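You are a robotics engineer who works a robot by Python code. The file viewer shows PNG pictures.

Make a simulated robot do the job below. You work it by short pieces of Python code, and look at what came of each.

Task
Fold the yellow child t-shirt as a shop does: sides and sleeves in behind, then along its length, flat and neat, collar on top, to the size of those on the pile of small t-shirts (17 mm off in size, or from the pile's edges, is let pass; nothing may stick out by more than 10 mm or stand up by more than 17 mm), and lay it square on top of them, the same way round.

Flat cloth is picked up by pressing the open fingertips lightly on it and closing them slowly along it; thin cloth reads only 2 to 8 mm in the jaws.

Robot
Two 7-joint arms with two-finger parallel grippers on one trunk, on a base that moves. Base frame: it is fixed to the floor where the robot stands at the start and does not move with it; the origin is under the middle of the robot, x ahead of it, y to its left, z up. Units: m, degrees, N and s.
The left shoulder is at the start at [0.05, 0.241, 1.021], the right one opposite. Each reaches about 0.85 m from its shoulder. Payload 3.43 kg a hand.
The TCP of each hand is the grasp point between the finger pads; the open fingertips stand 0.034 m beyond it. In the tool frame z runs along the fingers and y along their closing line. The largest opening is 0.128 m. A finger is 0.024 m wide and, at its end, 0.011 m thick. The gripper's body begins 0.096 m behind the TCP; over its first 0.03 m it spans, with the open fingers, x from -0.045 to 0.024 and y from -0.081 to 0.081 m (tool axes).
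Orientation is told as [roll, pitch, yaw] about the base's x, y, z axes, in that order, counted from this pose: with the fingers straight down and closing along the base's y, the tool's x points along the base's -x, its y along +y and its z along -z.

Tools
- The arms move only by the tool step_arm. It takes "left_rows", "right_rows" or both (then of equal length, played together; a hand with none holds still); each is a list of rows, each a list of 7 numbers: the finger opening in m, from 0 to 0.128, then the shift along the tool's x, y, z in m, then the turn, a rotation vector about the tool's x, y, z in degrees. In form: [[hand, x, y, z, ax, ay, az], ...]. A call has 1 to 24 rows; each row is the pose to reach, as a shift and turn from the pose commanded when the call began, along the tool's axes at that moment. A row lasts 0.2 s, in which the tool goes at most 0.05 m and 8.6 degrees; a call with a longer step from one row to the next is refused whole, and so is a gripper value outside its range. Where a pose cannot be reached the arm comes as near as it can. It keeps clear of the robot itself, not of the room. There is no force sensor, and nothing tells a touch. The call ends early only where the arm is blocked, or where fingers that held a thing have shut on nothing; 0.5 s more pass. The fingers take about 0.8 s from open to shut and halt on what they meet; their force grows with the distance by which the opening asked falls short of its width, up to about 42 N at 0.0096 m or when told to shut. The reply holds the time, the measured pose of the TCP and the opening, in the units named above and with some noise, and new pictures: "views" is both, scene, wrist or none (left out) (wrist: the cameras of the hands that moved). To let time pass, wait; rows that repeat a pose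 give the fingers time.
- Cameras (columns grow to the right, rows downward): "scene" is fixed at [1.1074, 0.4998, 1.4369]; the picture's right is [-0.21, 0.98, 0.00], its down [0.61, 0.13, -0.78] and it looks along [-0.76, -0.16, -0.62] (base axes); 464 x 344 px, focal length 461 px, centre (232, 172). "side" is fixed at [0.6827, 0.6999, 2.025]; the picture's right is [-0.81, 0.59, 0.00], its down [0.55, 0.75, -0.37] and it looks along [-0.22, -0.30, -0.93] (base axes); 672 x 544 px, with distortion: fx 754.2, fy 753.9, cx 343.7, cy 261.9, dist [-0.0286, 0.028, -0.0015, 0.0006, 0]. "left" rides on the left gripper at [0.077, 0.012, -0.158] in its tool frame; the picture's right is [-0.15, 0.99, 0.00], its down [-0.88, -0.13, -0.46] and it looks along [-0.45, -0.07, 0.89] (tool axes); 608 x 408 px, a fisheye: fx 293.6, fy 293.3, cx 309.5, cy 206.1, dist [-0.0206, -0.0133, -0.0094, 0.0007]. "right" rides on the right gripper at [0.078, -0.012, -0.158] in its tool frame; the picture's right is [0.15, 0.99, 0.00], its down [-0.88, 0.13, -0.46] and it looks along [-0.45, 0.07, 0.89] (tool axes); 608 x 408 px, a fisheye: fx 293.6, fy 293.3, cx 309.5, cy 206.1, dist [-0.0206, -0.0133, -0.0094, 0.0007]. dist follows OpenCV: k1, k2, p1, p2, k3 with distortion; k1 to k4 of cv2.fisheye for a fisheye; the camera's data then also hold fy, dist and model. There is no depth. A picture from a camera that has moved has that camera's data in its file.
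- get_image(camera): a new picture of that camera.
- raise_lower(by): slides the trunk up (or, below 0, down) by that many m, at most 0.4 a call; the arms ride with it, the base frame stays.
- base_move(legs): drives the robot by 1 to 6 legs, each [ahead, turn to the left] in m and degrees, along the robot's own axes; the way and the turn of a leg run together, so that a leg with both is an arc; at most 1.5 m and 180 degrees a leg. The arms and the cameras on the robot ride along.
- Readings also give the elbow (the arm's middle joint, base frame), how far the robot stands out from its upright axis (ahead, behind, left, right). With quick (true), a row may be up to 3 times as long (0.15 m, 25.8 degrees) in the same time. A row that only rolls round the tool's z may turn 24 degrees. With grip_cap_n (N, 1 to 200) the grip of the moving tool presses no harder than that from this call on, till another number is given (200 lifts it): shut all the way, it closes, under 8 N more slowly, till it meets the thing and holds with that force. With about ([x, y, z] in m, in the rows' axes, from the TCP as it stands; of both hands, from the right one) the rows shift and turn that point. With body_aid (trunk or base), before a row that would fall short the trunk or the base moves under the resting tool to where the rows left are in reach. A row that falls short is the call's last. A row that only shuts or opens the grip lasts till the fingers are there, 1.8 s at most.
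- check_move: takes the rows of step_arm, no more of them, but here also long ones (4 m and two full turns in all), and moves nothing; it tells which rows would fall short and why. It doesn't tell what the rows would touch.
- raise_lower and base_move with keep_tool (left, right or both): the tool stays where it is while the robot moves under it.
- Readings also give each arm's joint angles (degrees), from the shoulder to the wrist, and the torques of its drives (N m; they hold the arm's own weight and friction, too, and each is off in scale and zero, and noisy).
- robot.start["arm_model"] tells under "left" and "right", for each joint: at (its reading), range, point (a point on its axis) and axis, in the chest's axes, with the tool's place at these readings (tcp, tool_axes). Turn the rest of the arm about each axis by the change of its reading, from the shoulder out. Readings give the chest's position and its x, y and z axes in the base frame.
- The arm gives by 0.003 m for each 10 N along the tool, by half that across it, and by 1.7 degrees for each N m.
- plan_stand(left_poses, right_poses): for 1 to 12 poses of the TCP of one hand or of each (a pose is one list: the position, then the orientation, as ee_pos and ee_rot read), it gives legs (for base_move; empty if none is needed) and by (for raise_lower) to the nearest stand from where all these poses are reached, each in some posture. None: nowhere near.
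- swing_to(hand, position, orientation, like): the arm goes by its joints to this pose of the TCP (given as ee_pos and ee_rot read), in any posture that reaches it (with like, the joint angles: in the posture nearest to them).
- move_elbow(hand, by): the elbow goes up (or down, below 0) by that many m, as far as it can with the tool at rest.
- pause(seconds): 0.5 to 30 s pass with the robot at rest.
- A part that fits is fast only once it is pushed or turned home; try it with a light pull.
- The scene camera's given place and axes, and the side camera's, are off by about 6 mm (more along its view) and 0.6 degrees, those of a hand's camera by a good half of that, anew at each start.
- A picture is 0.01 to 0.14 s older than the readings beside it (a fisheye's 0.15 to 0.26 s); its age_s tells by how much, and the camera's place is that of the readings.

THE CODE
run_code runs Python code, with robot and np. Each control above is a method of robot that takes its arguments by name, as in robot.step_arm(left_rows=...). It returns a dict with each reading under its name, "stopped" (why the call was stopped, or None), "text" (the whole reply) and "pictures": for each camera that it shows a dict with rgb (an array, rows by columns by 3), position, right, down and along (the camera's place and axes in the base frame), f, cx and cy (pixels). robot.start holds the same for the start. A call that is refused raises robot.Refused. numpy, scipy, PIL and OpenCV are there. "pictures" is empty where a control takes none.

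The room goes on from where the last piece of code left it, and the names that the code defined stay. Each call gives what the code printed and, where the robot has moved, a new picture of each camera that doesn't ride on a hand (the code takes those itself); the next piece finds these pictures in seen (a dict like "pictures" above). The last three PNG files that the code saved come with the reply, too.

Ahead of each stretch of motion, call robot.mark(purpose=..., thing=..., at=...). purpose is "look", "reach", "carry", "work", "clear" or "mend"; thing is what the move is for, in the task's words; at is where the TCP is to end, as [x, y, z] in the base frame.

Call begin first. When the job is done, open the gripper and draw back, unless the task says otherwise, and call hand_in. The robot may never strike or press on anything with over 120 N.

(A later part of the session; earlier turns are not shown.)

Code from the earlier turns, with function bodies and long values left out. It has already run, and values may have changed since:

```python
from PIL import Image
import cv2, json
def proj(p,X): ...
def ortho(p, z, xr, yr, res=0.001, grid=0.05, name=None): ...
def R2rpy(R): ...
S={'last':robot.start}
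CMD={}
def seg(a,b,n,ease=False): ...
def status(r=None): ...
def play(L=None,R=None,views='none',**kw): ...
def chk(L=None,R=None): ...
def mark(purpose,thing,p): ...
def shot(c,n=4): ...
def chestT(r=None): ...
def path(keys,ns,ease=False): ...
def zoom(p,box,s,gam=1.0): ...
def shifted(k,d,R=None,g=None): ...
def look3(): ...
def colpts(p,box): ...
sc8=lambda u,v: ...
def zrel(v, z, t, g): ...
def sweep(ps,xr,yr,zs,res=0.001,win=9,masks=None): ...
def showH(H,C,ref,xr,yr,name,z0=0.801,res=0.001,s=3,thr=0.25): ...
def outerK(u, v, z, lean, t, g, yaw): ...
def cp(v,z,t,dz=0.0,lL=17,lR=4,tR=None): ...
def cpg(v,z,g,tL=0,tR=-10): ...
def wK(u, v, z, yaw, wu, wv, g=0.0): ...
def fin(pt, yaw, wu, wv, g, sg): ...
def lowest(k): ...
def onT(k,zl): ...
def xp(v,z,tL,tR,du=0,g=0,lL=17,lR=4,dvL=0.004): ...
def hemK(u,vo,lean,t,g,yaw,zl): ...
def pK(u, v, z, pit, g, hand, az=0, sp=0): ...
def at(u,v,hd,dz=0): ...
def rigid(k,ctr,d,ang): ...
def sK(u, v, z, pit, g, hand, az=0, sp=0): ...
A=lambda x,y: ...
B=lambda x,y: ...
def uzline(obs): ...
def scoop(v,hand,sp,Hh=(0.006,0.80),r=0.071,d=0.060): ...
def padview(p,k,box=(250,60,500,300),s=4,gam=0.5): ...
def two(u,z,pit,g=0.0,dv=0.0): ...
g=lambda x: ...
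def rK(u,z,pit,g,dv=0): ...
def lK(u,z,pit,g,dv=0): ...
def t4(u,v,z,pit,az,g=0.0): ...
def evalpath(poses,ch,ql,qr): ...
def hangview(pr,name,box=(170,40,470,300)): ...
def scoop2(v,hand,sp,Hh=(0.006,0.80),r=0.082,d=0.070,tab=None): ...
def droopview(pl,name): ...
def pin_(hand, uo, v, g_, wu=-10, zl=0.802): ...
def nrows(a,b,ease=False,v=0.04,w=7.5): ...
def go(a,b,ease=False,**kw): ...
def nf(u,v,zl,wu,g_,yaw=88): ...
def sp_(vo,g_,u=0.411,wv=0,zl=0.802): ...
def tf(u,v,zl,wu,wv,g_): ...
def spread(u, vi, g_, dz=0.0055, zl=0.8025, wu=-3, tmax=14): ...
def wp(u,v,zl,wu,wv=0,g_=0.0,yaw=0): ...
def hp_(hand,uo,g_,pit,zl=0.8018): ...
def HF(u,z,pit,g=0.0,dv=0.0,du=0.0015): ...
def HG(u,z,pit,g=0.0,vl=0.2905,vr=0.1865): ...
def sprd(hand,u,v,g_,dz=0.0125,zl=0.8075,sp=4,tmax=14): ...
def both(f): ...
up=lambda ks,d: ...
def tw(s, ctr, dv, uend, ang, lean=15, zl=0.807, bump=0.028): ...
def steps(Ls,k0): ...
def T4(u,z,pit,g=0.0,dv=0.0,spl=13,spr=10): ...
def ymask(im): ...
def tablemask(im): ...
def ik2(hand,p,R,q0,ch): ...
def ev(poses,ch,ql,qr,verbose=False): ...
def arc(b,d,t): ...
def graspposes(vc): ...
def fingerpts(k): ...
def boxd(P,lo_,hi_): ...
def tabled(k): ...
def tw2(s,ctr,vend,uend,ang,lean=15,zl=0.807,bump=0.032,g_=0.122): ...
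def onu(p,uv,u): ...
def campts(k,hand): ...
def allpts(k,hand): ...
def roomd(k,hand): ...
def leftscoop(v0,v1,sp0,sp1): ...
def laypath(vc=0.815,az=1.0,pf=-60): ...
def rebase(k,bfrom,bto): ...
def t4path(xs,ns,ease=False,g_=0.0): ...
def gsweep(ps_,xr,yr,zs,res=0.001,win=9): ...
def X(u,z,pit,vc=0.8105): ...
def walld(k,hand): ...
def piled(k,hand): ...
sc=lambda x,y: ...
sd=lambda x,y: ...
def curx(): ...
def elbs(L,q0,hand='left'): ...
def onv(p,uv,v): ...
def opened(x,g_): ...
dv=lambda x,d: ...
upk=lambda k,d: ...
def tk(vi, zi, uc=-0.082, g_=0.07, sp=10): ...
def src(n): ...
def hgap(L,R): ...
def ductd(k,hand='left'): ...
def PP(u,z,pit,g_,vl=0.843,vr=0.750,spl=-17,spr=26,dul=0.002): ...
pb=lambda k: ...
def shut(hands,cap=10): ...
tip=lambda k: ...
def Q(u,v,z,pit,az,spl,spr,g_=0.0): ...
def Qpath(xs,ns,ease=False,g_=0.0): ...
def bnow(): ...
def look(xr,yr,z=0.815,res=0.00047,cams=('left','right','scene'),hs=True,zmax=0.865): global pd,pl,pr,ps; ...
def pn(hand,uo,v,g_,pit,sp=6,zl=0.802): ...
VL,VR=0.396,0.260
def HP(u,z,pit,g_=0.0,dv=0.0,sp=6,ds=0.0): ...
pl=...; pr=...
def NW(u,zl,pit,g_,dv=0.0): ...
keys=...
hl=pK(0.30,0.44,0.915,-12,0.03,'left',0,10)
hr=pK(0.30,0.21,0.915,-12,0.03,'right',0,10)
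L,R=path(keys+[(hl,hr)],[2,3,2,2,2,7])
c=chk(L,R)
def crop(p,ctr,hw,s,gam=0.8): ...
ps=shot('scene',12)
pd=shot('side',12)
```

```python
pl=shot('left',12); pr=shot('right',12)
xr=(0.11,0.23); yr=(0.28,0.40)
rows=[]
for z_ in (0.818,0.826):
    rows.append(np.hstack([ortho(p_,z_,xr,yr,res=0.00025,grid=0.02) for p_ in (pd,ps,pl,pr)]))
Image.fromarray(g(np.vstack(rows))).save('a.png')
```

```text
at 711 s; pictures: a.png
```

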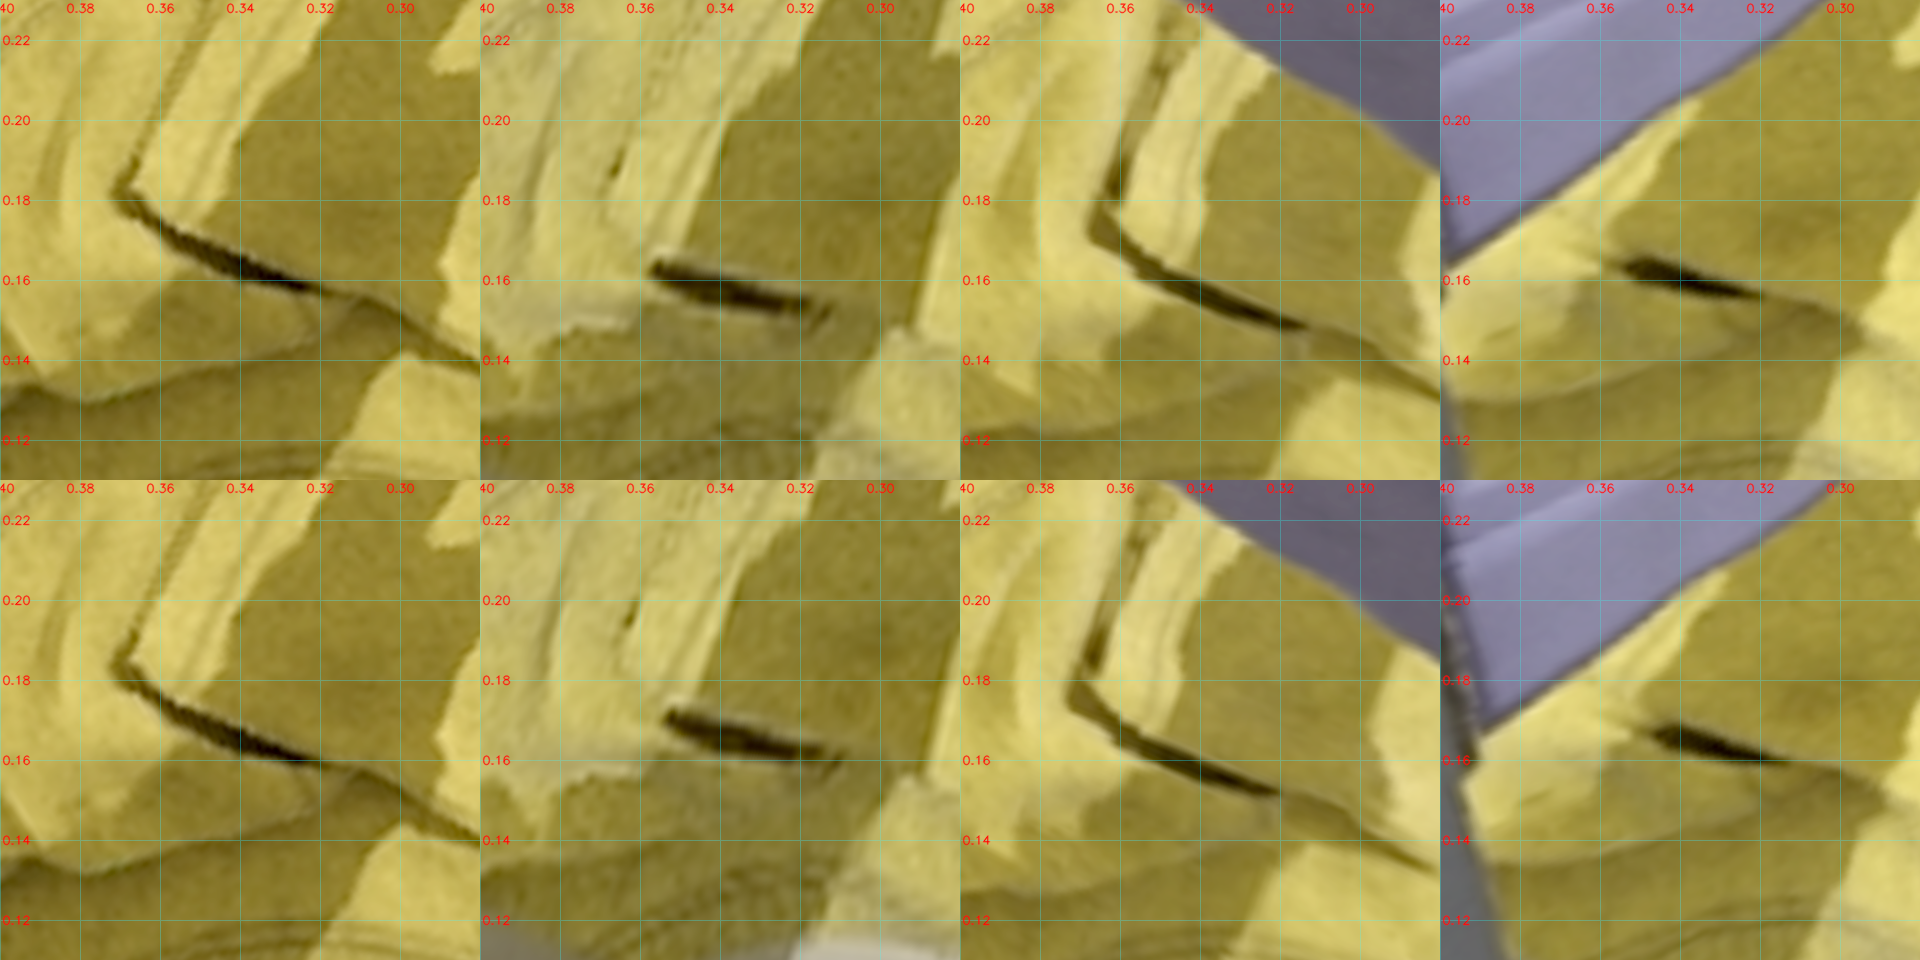

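```python
kp=sK(0.133,0.337,0.8105,-4,0.027,'left',8,6)
kh=shifted(kp,[0,0,0.032])
L=seg(CMD['left'],shifted(kp,[0.01,0.012,0.06]),5)+seg(shifted(kp,[0.01,0.012,0.06]),kh,3,True)
print(steps(L,CMD['left']),hgap(L,[CMD['right']]*len(L)))
c=chk(L)
def ftips(k):
    return [np.array([k['p']+k['R']@[sx*0.012,sg*(k['g']/2+t),0.034] for sx,t in ((-1,0),(1,0),(1,0.011),(-1,0.011))]) for sg in (-1,1)]
def oview(p,z,xr,yr,ks=(),res=0.00025,grid=0.02):
    im=g(ortho(p,z,xr,yr,res=res,grid=grid)).copy()
    for k in ks:
        for f in ftips(k):
            cv2.polylines(im,[np.c_[(yr[1]-f[:,1])/res,(xr[1]-f[:,0])/res].round().astype(np.int32)],True,(255,0,0),1)
    return im
if 'every row is in reach' in c['text']:
    mark('mend','left sleeve of the yellow t-shirt: pinch its upper edge',kp['p'])
    r=play(L,grip_cap_n=200); status()
    pl=shot('left',8);pr=shot('right',8);pd=shot('side',8);ps=shot('scene',8)
    xr=(0.09,0.21); yr=(0.28,0.40)
    Image.fromarray(np.vstack([np.hstack([oview(p_,z_,xr,yr,[kp]) for p_ in (pd,ps,pl,pr)]) for z_ in (0.811,0.82)])).save('a.png')
    Image.fromarray(zoom(pl,(200,80,420,240),6,0.7)).save('b.png')
```

```text
(np.float64(0.034477046560471944), np.float64(2.4719124668274084)) 0.08716113502623887
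every row is in reach
left T [0.1427 0.3416 0.8761] err [-0.8 -0.5 -1.1] rpy [  4.3  -5.9 -82.6] w 0.0284 q [82.6, 20.8, -103.2, 114.4, 71.1, -73.9, 15.2] elb [0.1349 0.6575 1.174 ]
right T [0.293  0.204  0.9474] err [-0.1 -0.1 -0.4] rpy [-12.3  -9.8  92.2] w 0.0287 q [74.0, 37.5, -76.8, 101.2, 72.6, -80.9, -29.8] elb [ 0.0837 -0.0896  1.15  ]
t 713.1 base T [-0.214   0.3281] -0.5 chest z 1.2166 out [0.55, 0.28, 0.39, 0.48] stopped None
at 713 s; pictures: scene, side, a.png, b.png
```

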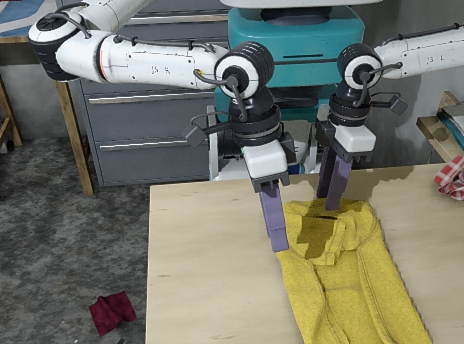

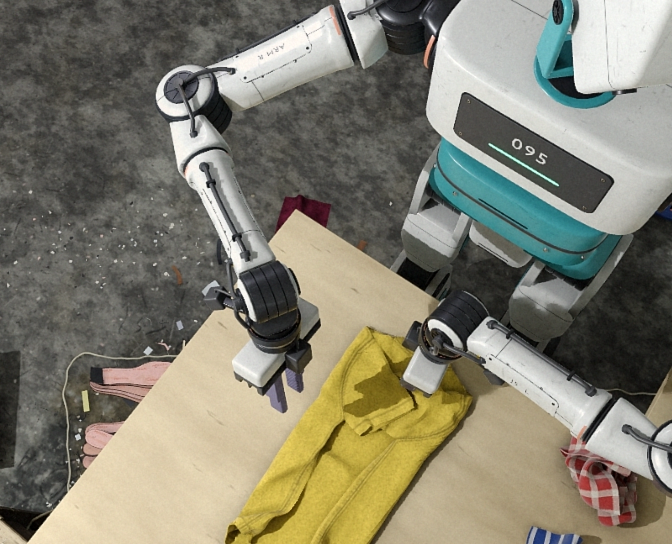

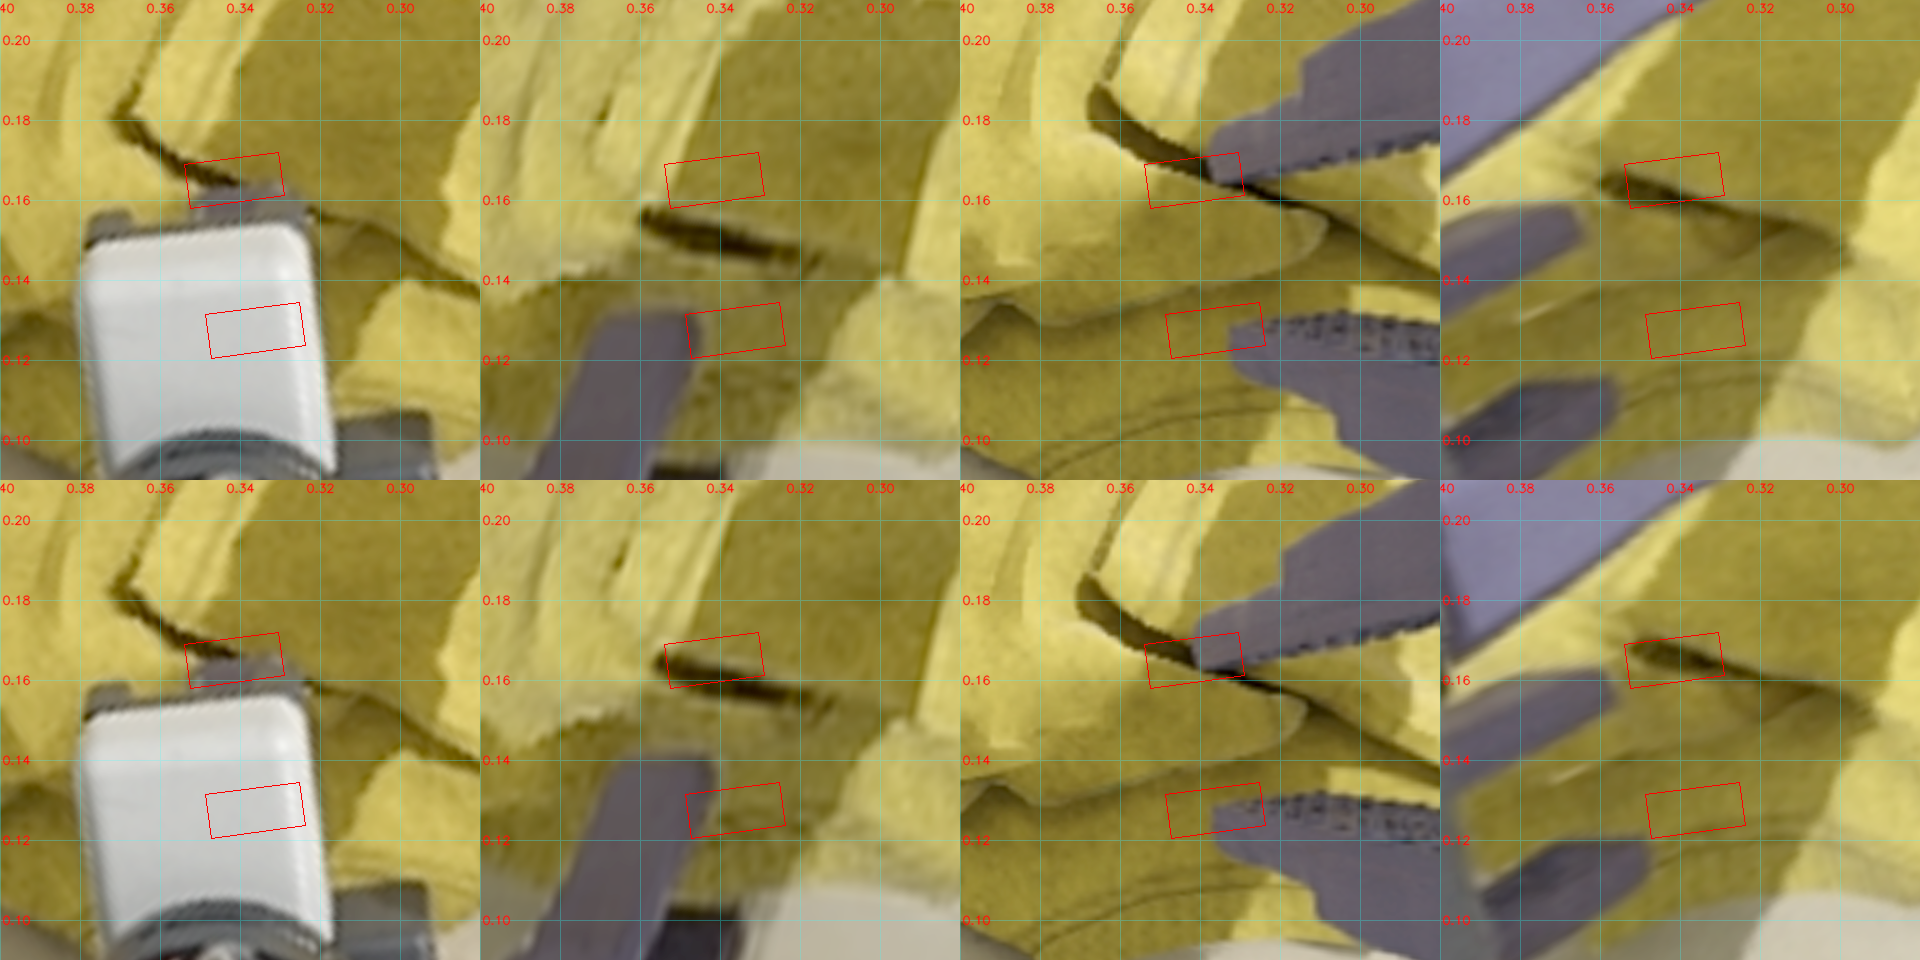

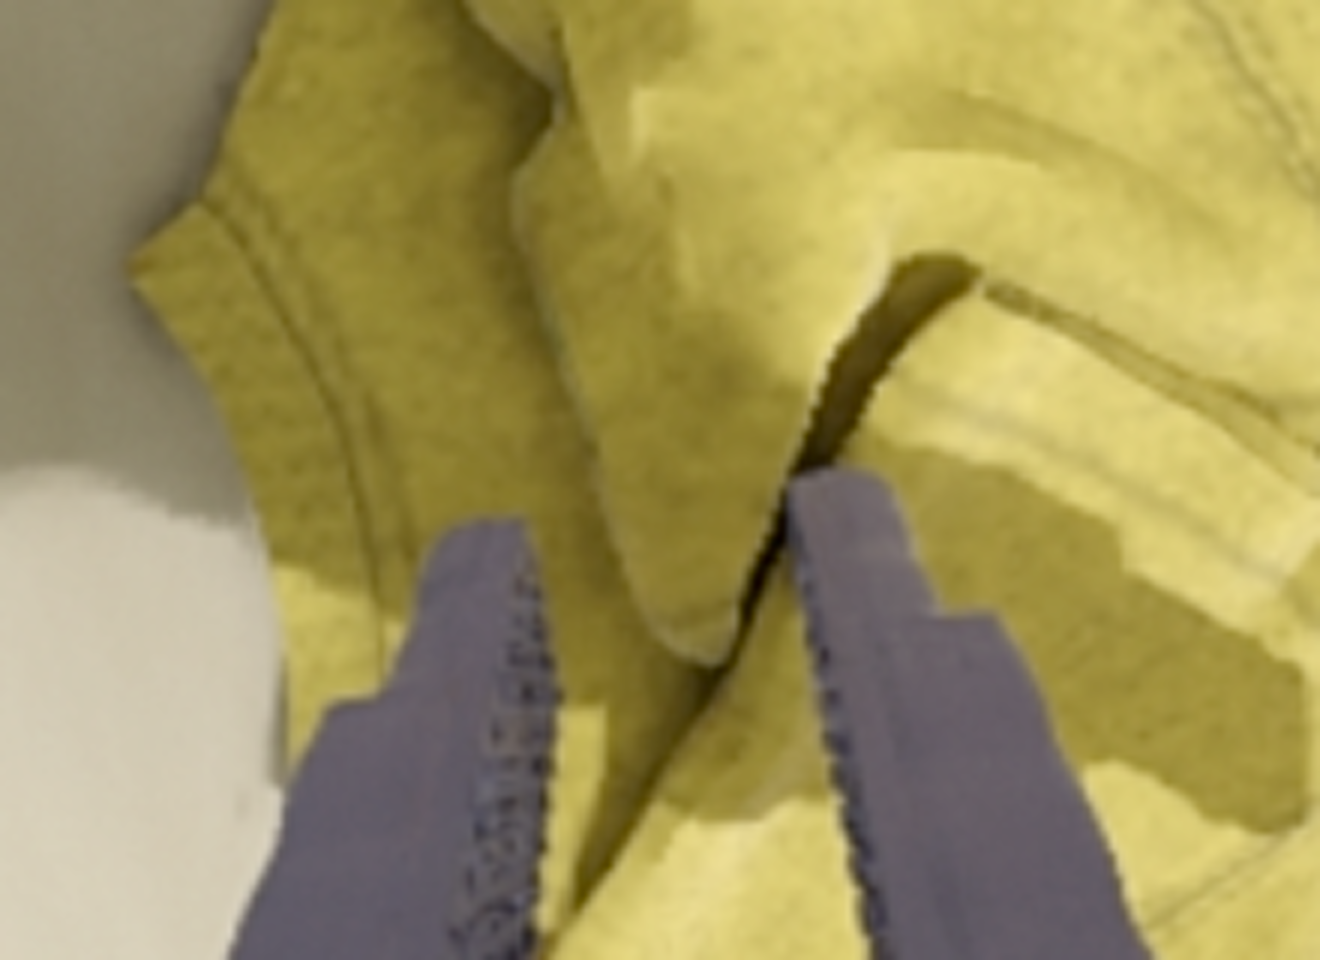

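```python
k0=sK(0.132,0.337,0.8115,-3,0.029,'left',2,6)
k1=sK(0.139,0.337,0.8118,-3,0.020,'left',2,6); k2=sK(0.145,0.337,0.8125,-3,0.012,'left',2,6)
L=seg(CMD['left'],k0,3,True)+[k1,k2]
c=chk(L)
if 'every row is in reach' in c['text']:
    r=play(L,grip_cap_n=200); r=shut(['left'],10); print(r['left_gripper_width'])
    if r['left_gripper_width']>0.0008:
        mark('mend','left sleeve of the yellow t-shirt: draw it out from under the right one',[0.15,0.46,0.91])
        ku=pK(0.143,0.365,0.842,-3,0.0,'left',2,8)
        r=play(seg(CMD['left'],ku,4,True))
    status()
    pl=shot('left');pr=shot('right');pd=shot('side');ps=shot('scene')
    Image.fromarray(np.hstack([zoom(pl,(200,60,440,260),4,0.7),crop(pr,(0.17,0.34,0.82),(80,80),5)])).save('a.png')
    Image.fromarray(np.hstack([crop(ps,(0.18,0.33,0.815),(65,60),8),crop(pd,(0.18,0.33,0.815),(55,60),8)])).save('b.png')
```

```text
every row is in reach
0.0026
left T [0.1411 0.3695 0.8751] err [ 0.  -0.2 -0.5] rpy [  3.1  -8.1 -88.4] w 0.0033 q [82.3, 28.4, -103.4, 117.9, 71.9, -70.5, 5.2] elb [0.1205 0.6961 1.174 ]
right T [0.293  0.2038 0.9473] err [-0.  -0.3 -0.5] rpy [-12.2  -9.8  92.2] w 0.0287 q [73.9, 37.5, -76.8, 101.2, 72.6, -80.9, -29.8] elb [ 0.0837 -0.0896  1.15  ]
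t 717.3 base T [-0.214  0.328] -0.5 chest z 1.2166 out [0.55, 0.28, 0.43, 0.48] stopped None
at 717 s; pictures: scene, side, a.png, b.png
```

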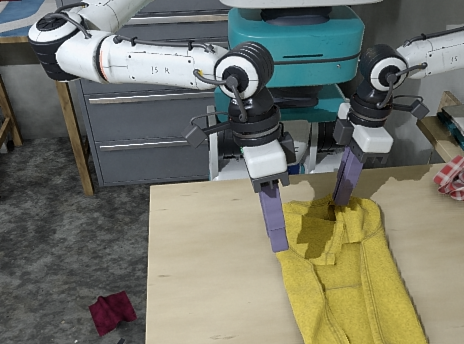

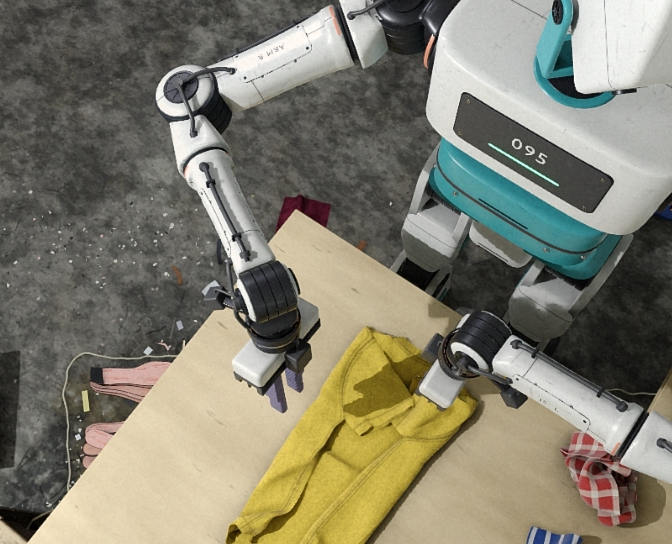

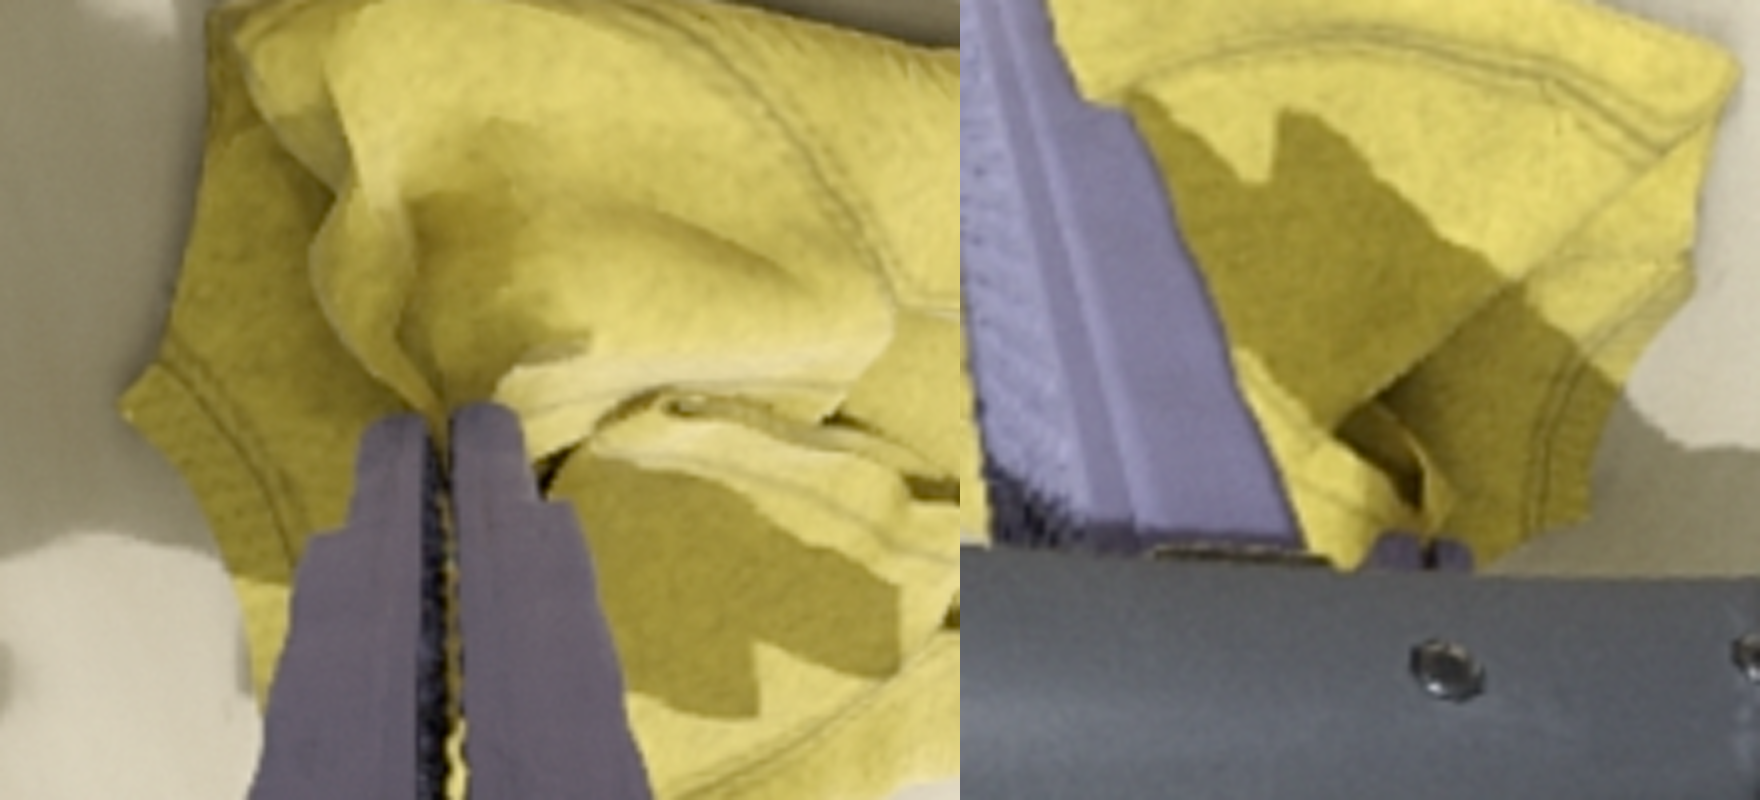

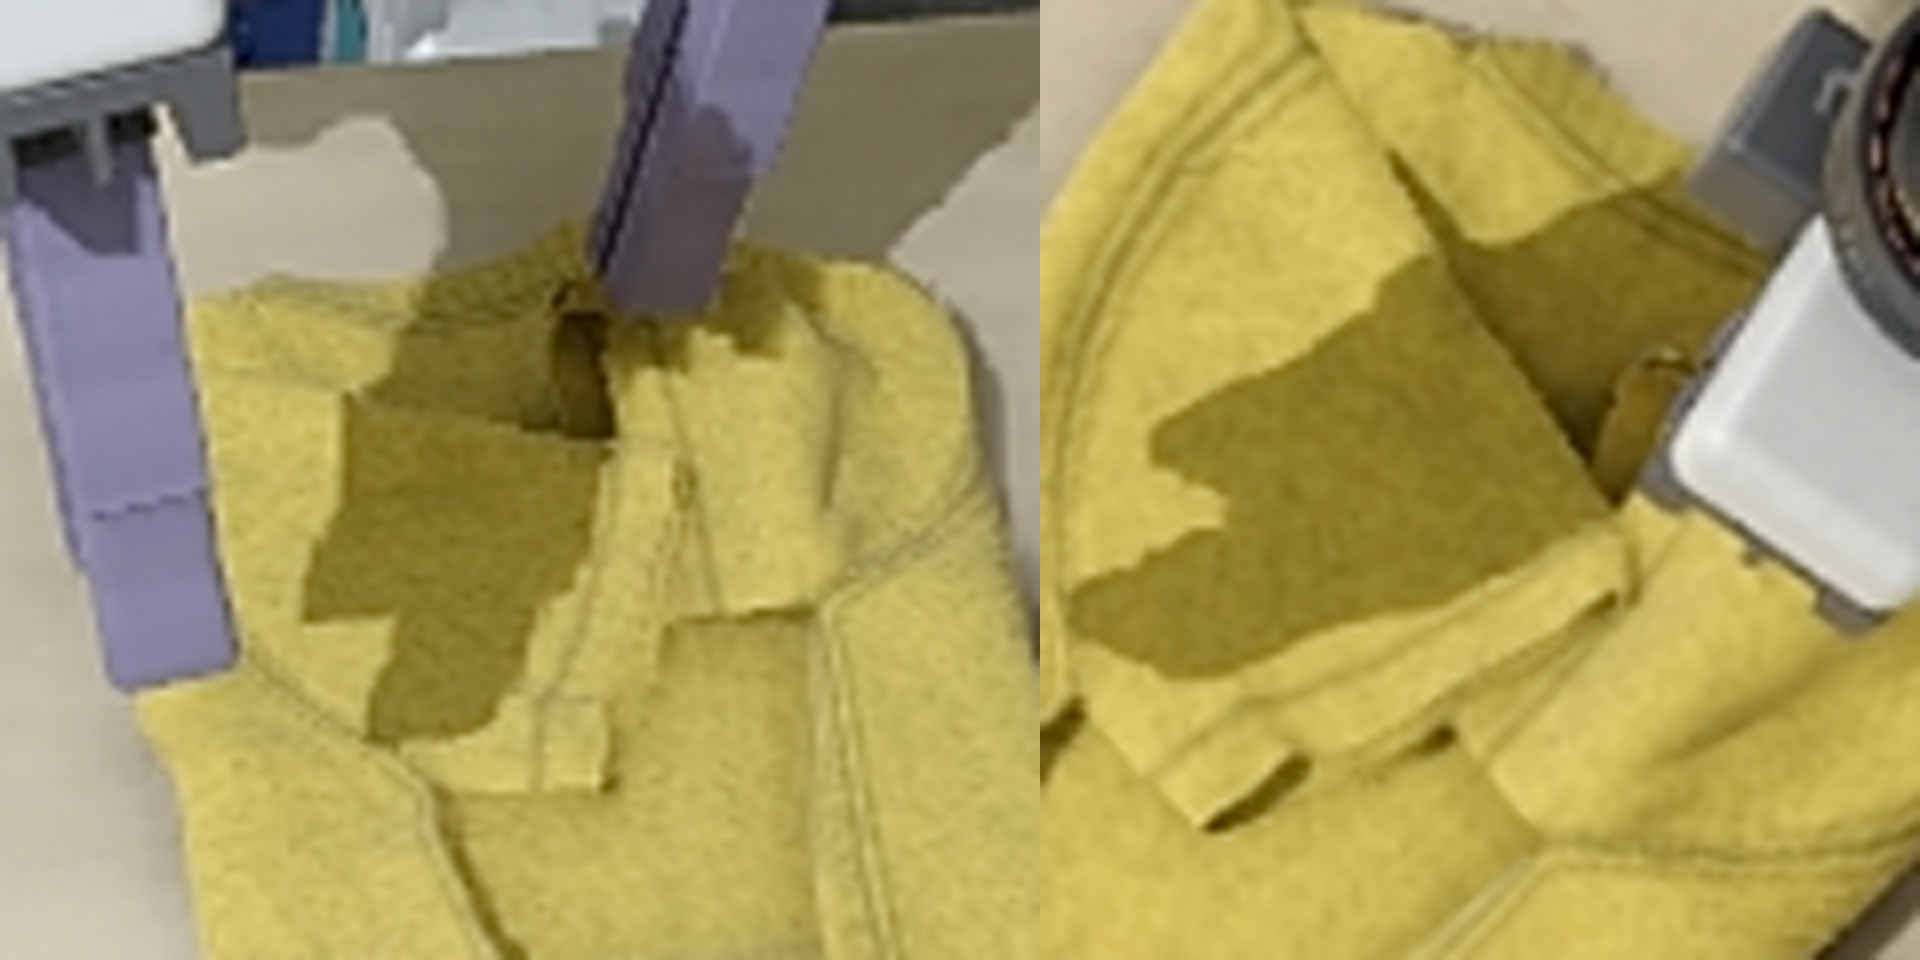

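```python
kL=[pK(0.148,0.41,0.875,-3,0.0,'left',2,10),pK(0.155,0.455,0.885,-3,0.0,'left',2,10),pK(0.16,0.492,0.872,-3,0.0,'left',2,8)]
kr=wK(0.222,0.30,0.885,-22,-4,-10,0.04)
L=seg(CMD['left'],kL[0],4)+seg(kL[0],kL[1],4)+seg(kL[1],kL[2],4)
print(R2rpy(CMD['right']['R']),R2rpy(kr['R']),nrows(CMD['right'],kr,True))
for yaw in (-22,158):
    k=wK(0.215,0.34,0.815,yaw,-4,-6,0.04); q,e,pts=ik2('right',k['p'],k['R'],np.array(S['last']['right_joint angles']),chestT()); print(yaw,np.round(q),e,np.round(pts[3],2), campts(k,'right').mean(0))
```

```text
[-12.1796  -9.7793  92.0995] [ 10.7703   0.0371 -21.9965] 19
-22 [ 51.  11. -67.  94.  50. -96.  91.] 7.363403576146224e-06 [0.08 0.04 1.03] [0.1186 0.3393 1.0128]
158 [ 72.  15. -93.  94.  69. -77. -78.] 3.6837156870991027e-06 [0.12 0.02 1.12] [0.2831 0.2983 1.02  ]
at 717 s; pictures: none, as the robot has not moved
```

```python
kr=wK(0.222,0.318,0.875,158,-2,-10,0.04)
R=seg(CMD['right'],kr,12,True)
print(steps(R,CMD['right']),hgap(L,R))
c=chk(L,R)
if 'every row is in reach' in c['text'] and hgap(L,R)>0.012:
    r=play(L,R); status()
    look((0.07,0.33),(0.19,0.52),z=0.813,res=0.0005,cams=('right','scene','left'),zmax=0.85)
    Image.fromarray(np.hstack([zoom(pl,(160,30,480,300),3,0.7),zoom(pr,(160,30,480,300),3,0.7)])).save('c.png')
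```

```text
(np.float64(0.014438116795170075), np.float64(7.098261954755894)) 0.07915648045140501
every row is in reach
left T [0.1583 0.4963 0.9053] err [ 0.2 -0.4 -0.3] rpy [  2.9  -7.9 -88.4] w 0.0033 q [88.3, 53.3, -104.3, 125.0, 79.3, -69.4, -14.6] elb [0.0426 0.8027 1.205 ]
right T [0.2215 0.3115 0.9076] err [ 0.7 -0.6 -0.9] rpy [-10.   -2.  158.2] w 0.0399 q [74.8, 22.1, -85.6, 98.8, 76.6, -80.6, -82.5] elb [ 0.1195 -0.0151  1.141 ]
t 720.2 base T [-0.214  0.328] -0.5 chest z 1.2162 out [0.52, 0.28, 0.54, 0.4] stopped None
at 720 s; pictures: scene, side, a.png, b.png, c.png
```

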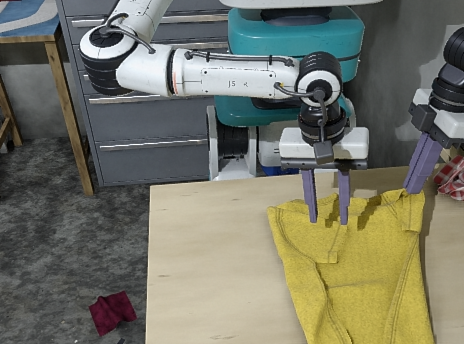

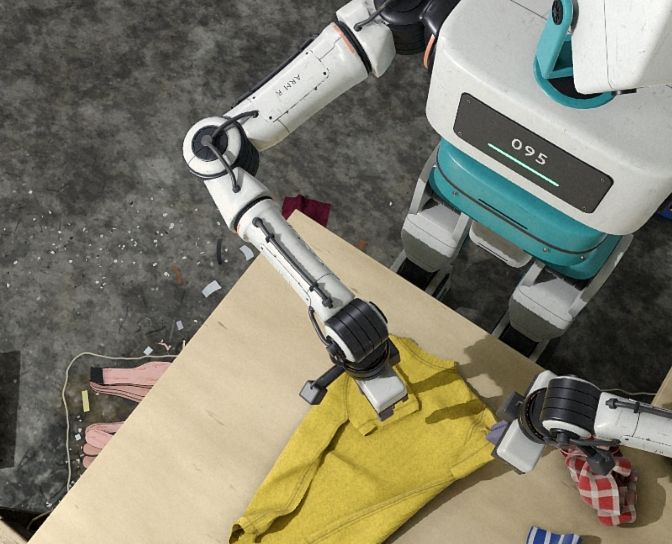

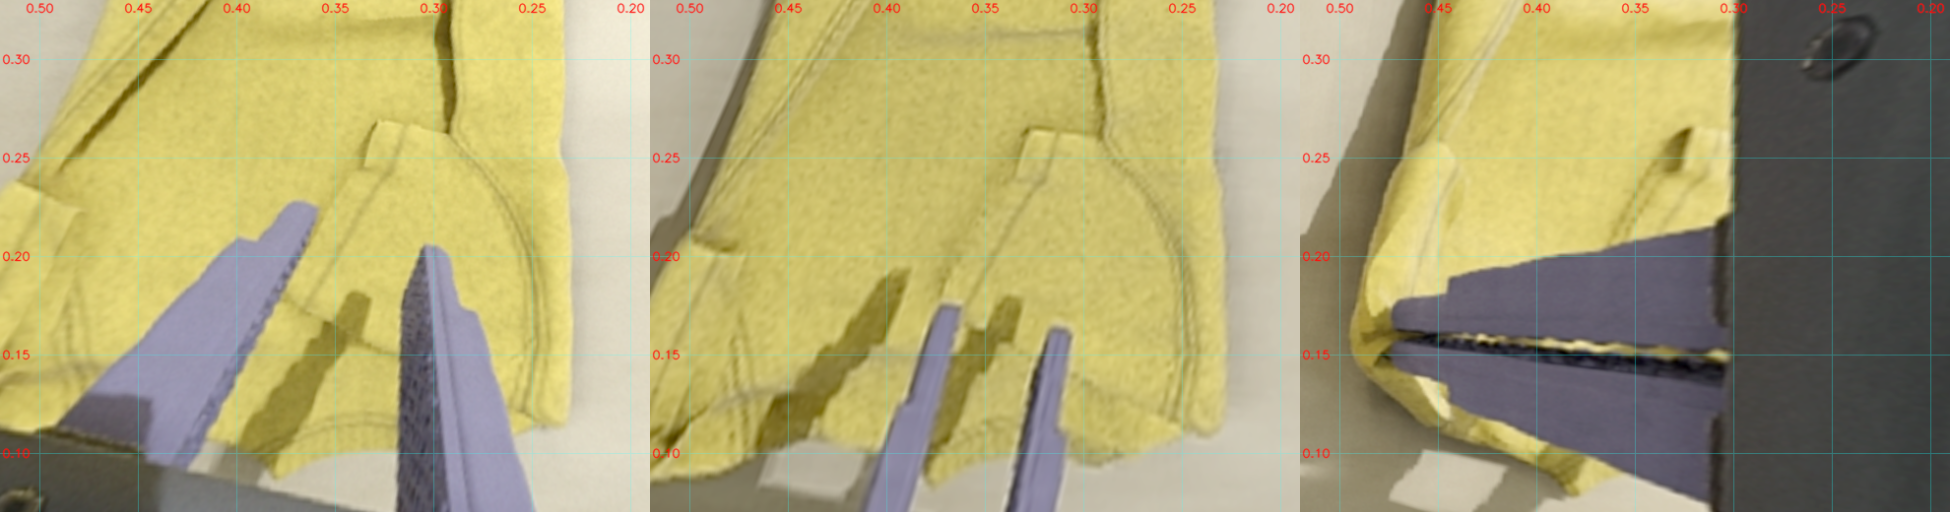

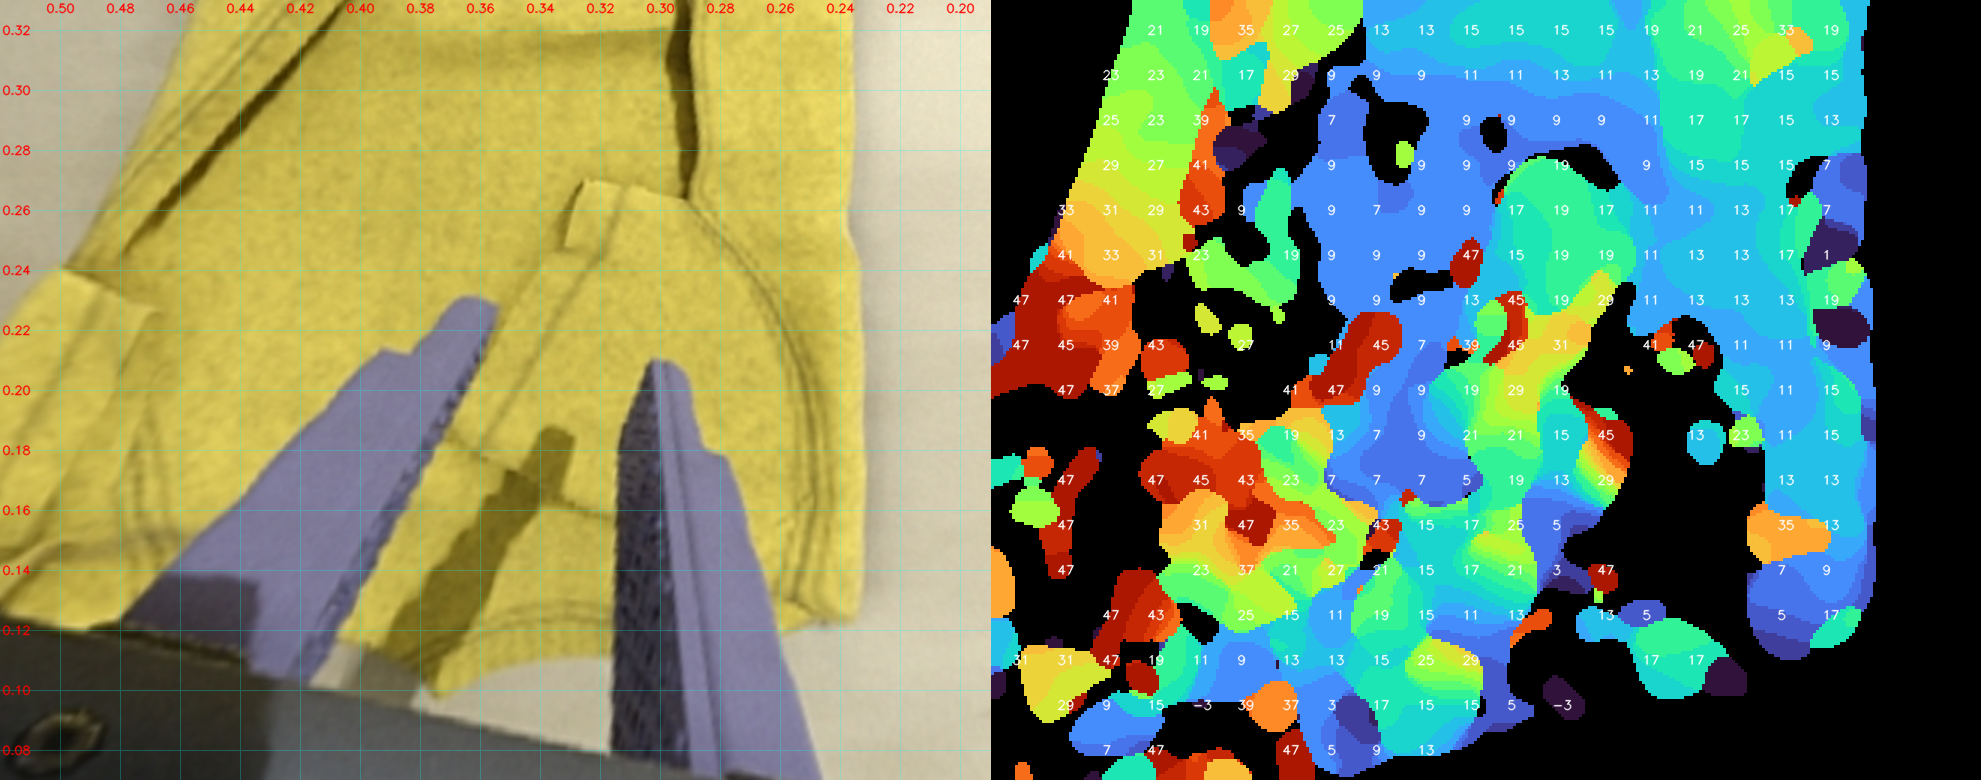

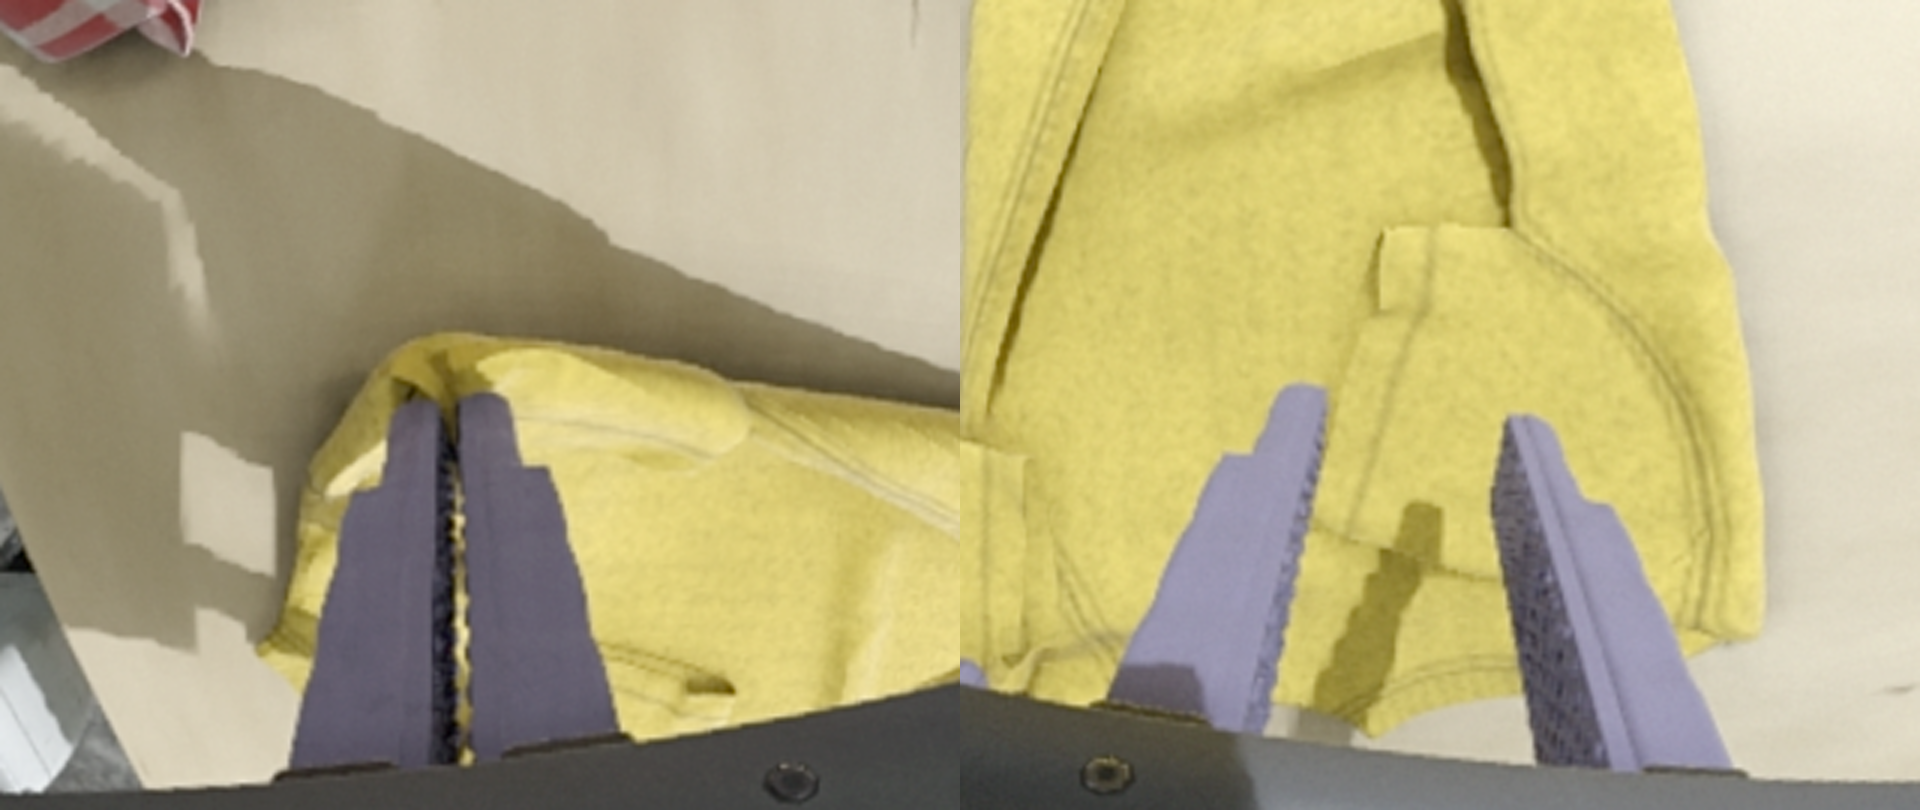

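```python
def vp(u,v,zl,yaw,g_,wv=0,wu=0,side=-1):
    # jaws about along v; (u,v): inner tip edge of the finger on the side*v side
    sg=side*np.sign(wK(0,0,0,yaw,0,0)['R'][1,1])
    return onT(fin((u,v,0.81),yaw,wu,wv,g_,sg),zl)
k0=vp(0.199,0.339,0.8072,154,0.036,-1.5,-1)
ks=[vp(0.199,0.339,0.8072+0.0003*i,154,g_,-1.5,-1) for i,g_ in enumerate((0.029,0.023,0.017,0.012))]
print([np.round(f.mean(0),4) for f in ftips(k0)],[np.round(f.mean(0),4) for f in ftips(ks[-1])])
R=seg(CMD['right'],shifted(k0,[0,0,0.03]),3)+seg(shifted(k0,[0,0,0.03]),k0,3,True)+ks
kl=pK(0.162,0.51,0.862,-3,0.0,'left',2,15)
L=seg(CMD['left'],kl,5,True); L+=[kl]*(len(R)-len(L))
print(steps(R,CMD['right']),hgap(L,R))
c=chk(L,R)
if 'every row is in reach' in c['text'] and hgap(L,R)>0.012:
    mark('mend','right sleeve of the yellow t-shirt: pinch the cuff',ks[-1]['p'])
    r=play(L,R,grip_cap_n=200); r=shut(['right'],10); print(r['right_gripper_width'],r['left_gripper_width'])
    if r['right_gripper_width']>0.0008:
        mark('mend','right sleeve of the yellow t-shirt: fold it further in',[0.2,0.372,0.855])
        r=play(None,seg(CMD['right'],wK(0.198,0.338,0.855,160,-1,-2),3,True))
    status()
    pl=shot('left');pr=shot('right');pd=shot('side');ps=shot('scene')
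    Image.fromarray(np.hstack([crop(ps,(0.18,0.35,0.815),(80,60),6),zoom(pr,(200,60,470,300),3,0.7)])).save('a.png')
```

```text
[array([0.2172, 0.3763, 0.8089]), array([0.1966, 0.3341, 0.8074])] [array([0.2067, 0.3547, 0.809 ]), array([0.1966, 0.3341, 0.8083])]
(np.float64(0.019177580988172387), np.float64(3.1398958291667927)) 0.04525540160079834
every row is in reach
0.0043 0.0026
left T [0.16   0.5182 0.8942] err [-0.  -0.6 -0.6] rpy [  3.  -14.9 -88.7] w 0.0026 q [85.1, 62.2, -104.2, 124.3, 81.1, -61.3, -25.3] elb [0.0029 0.832  1.198 ]
right T [0.1976 0.3369 0.888 ] err [ 0.2  0.1 -1. ] rpy [ -2.2   0.3 160. ] w 0.0059 q [75.6, 12.6, -90.3, 94.8, 74.9, -85.7, -78.0] elb [0.132  0.0345 1.141 ]
t 724.8 base T [-0.214   0.3281] -0.5 chest z 1.2171 out [0.5, 0.28, 0.57, 0.34] stopped None
at 725 s; pictures: scene, side, a.png
```

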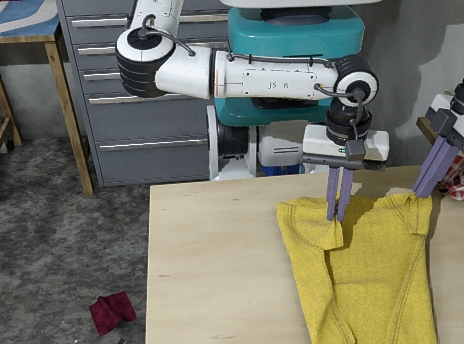

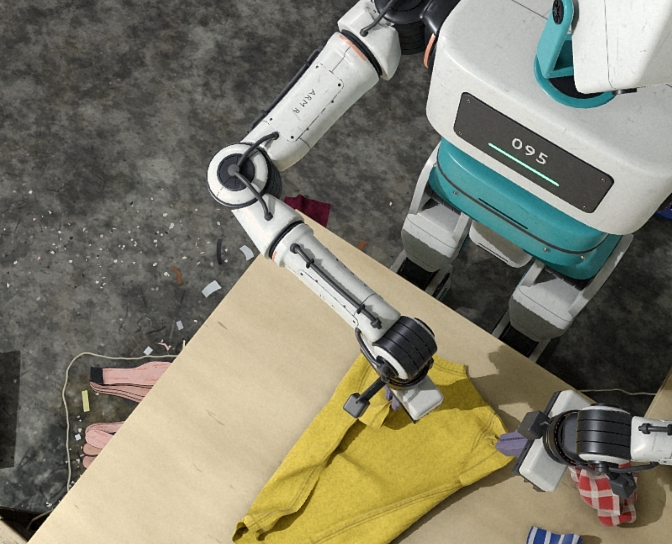

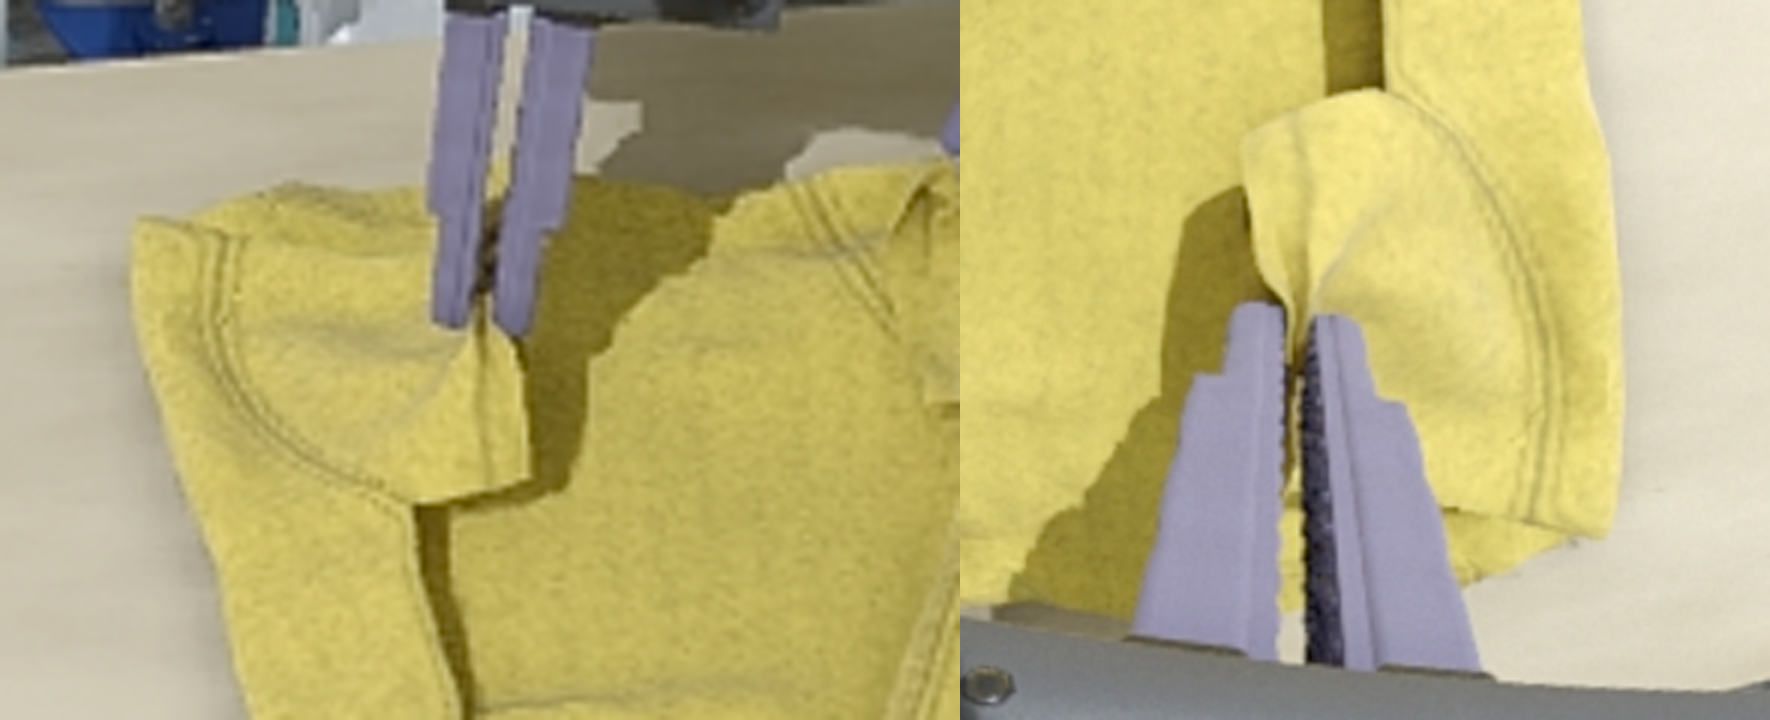

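```python
xr=(0.06,0.54); yr=(0.20,0.52)
Image.fromarray(np.hstack([oview(p_,0.809,xr,yr,res=0.0005,grid=0.02) for p_ in (pd,ps,pr)])).save('a.png')
```

```text
at 725 s; pictures: a.png
```

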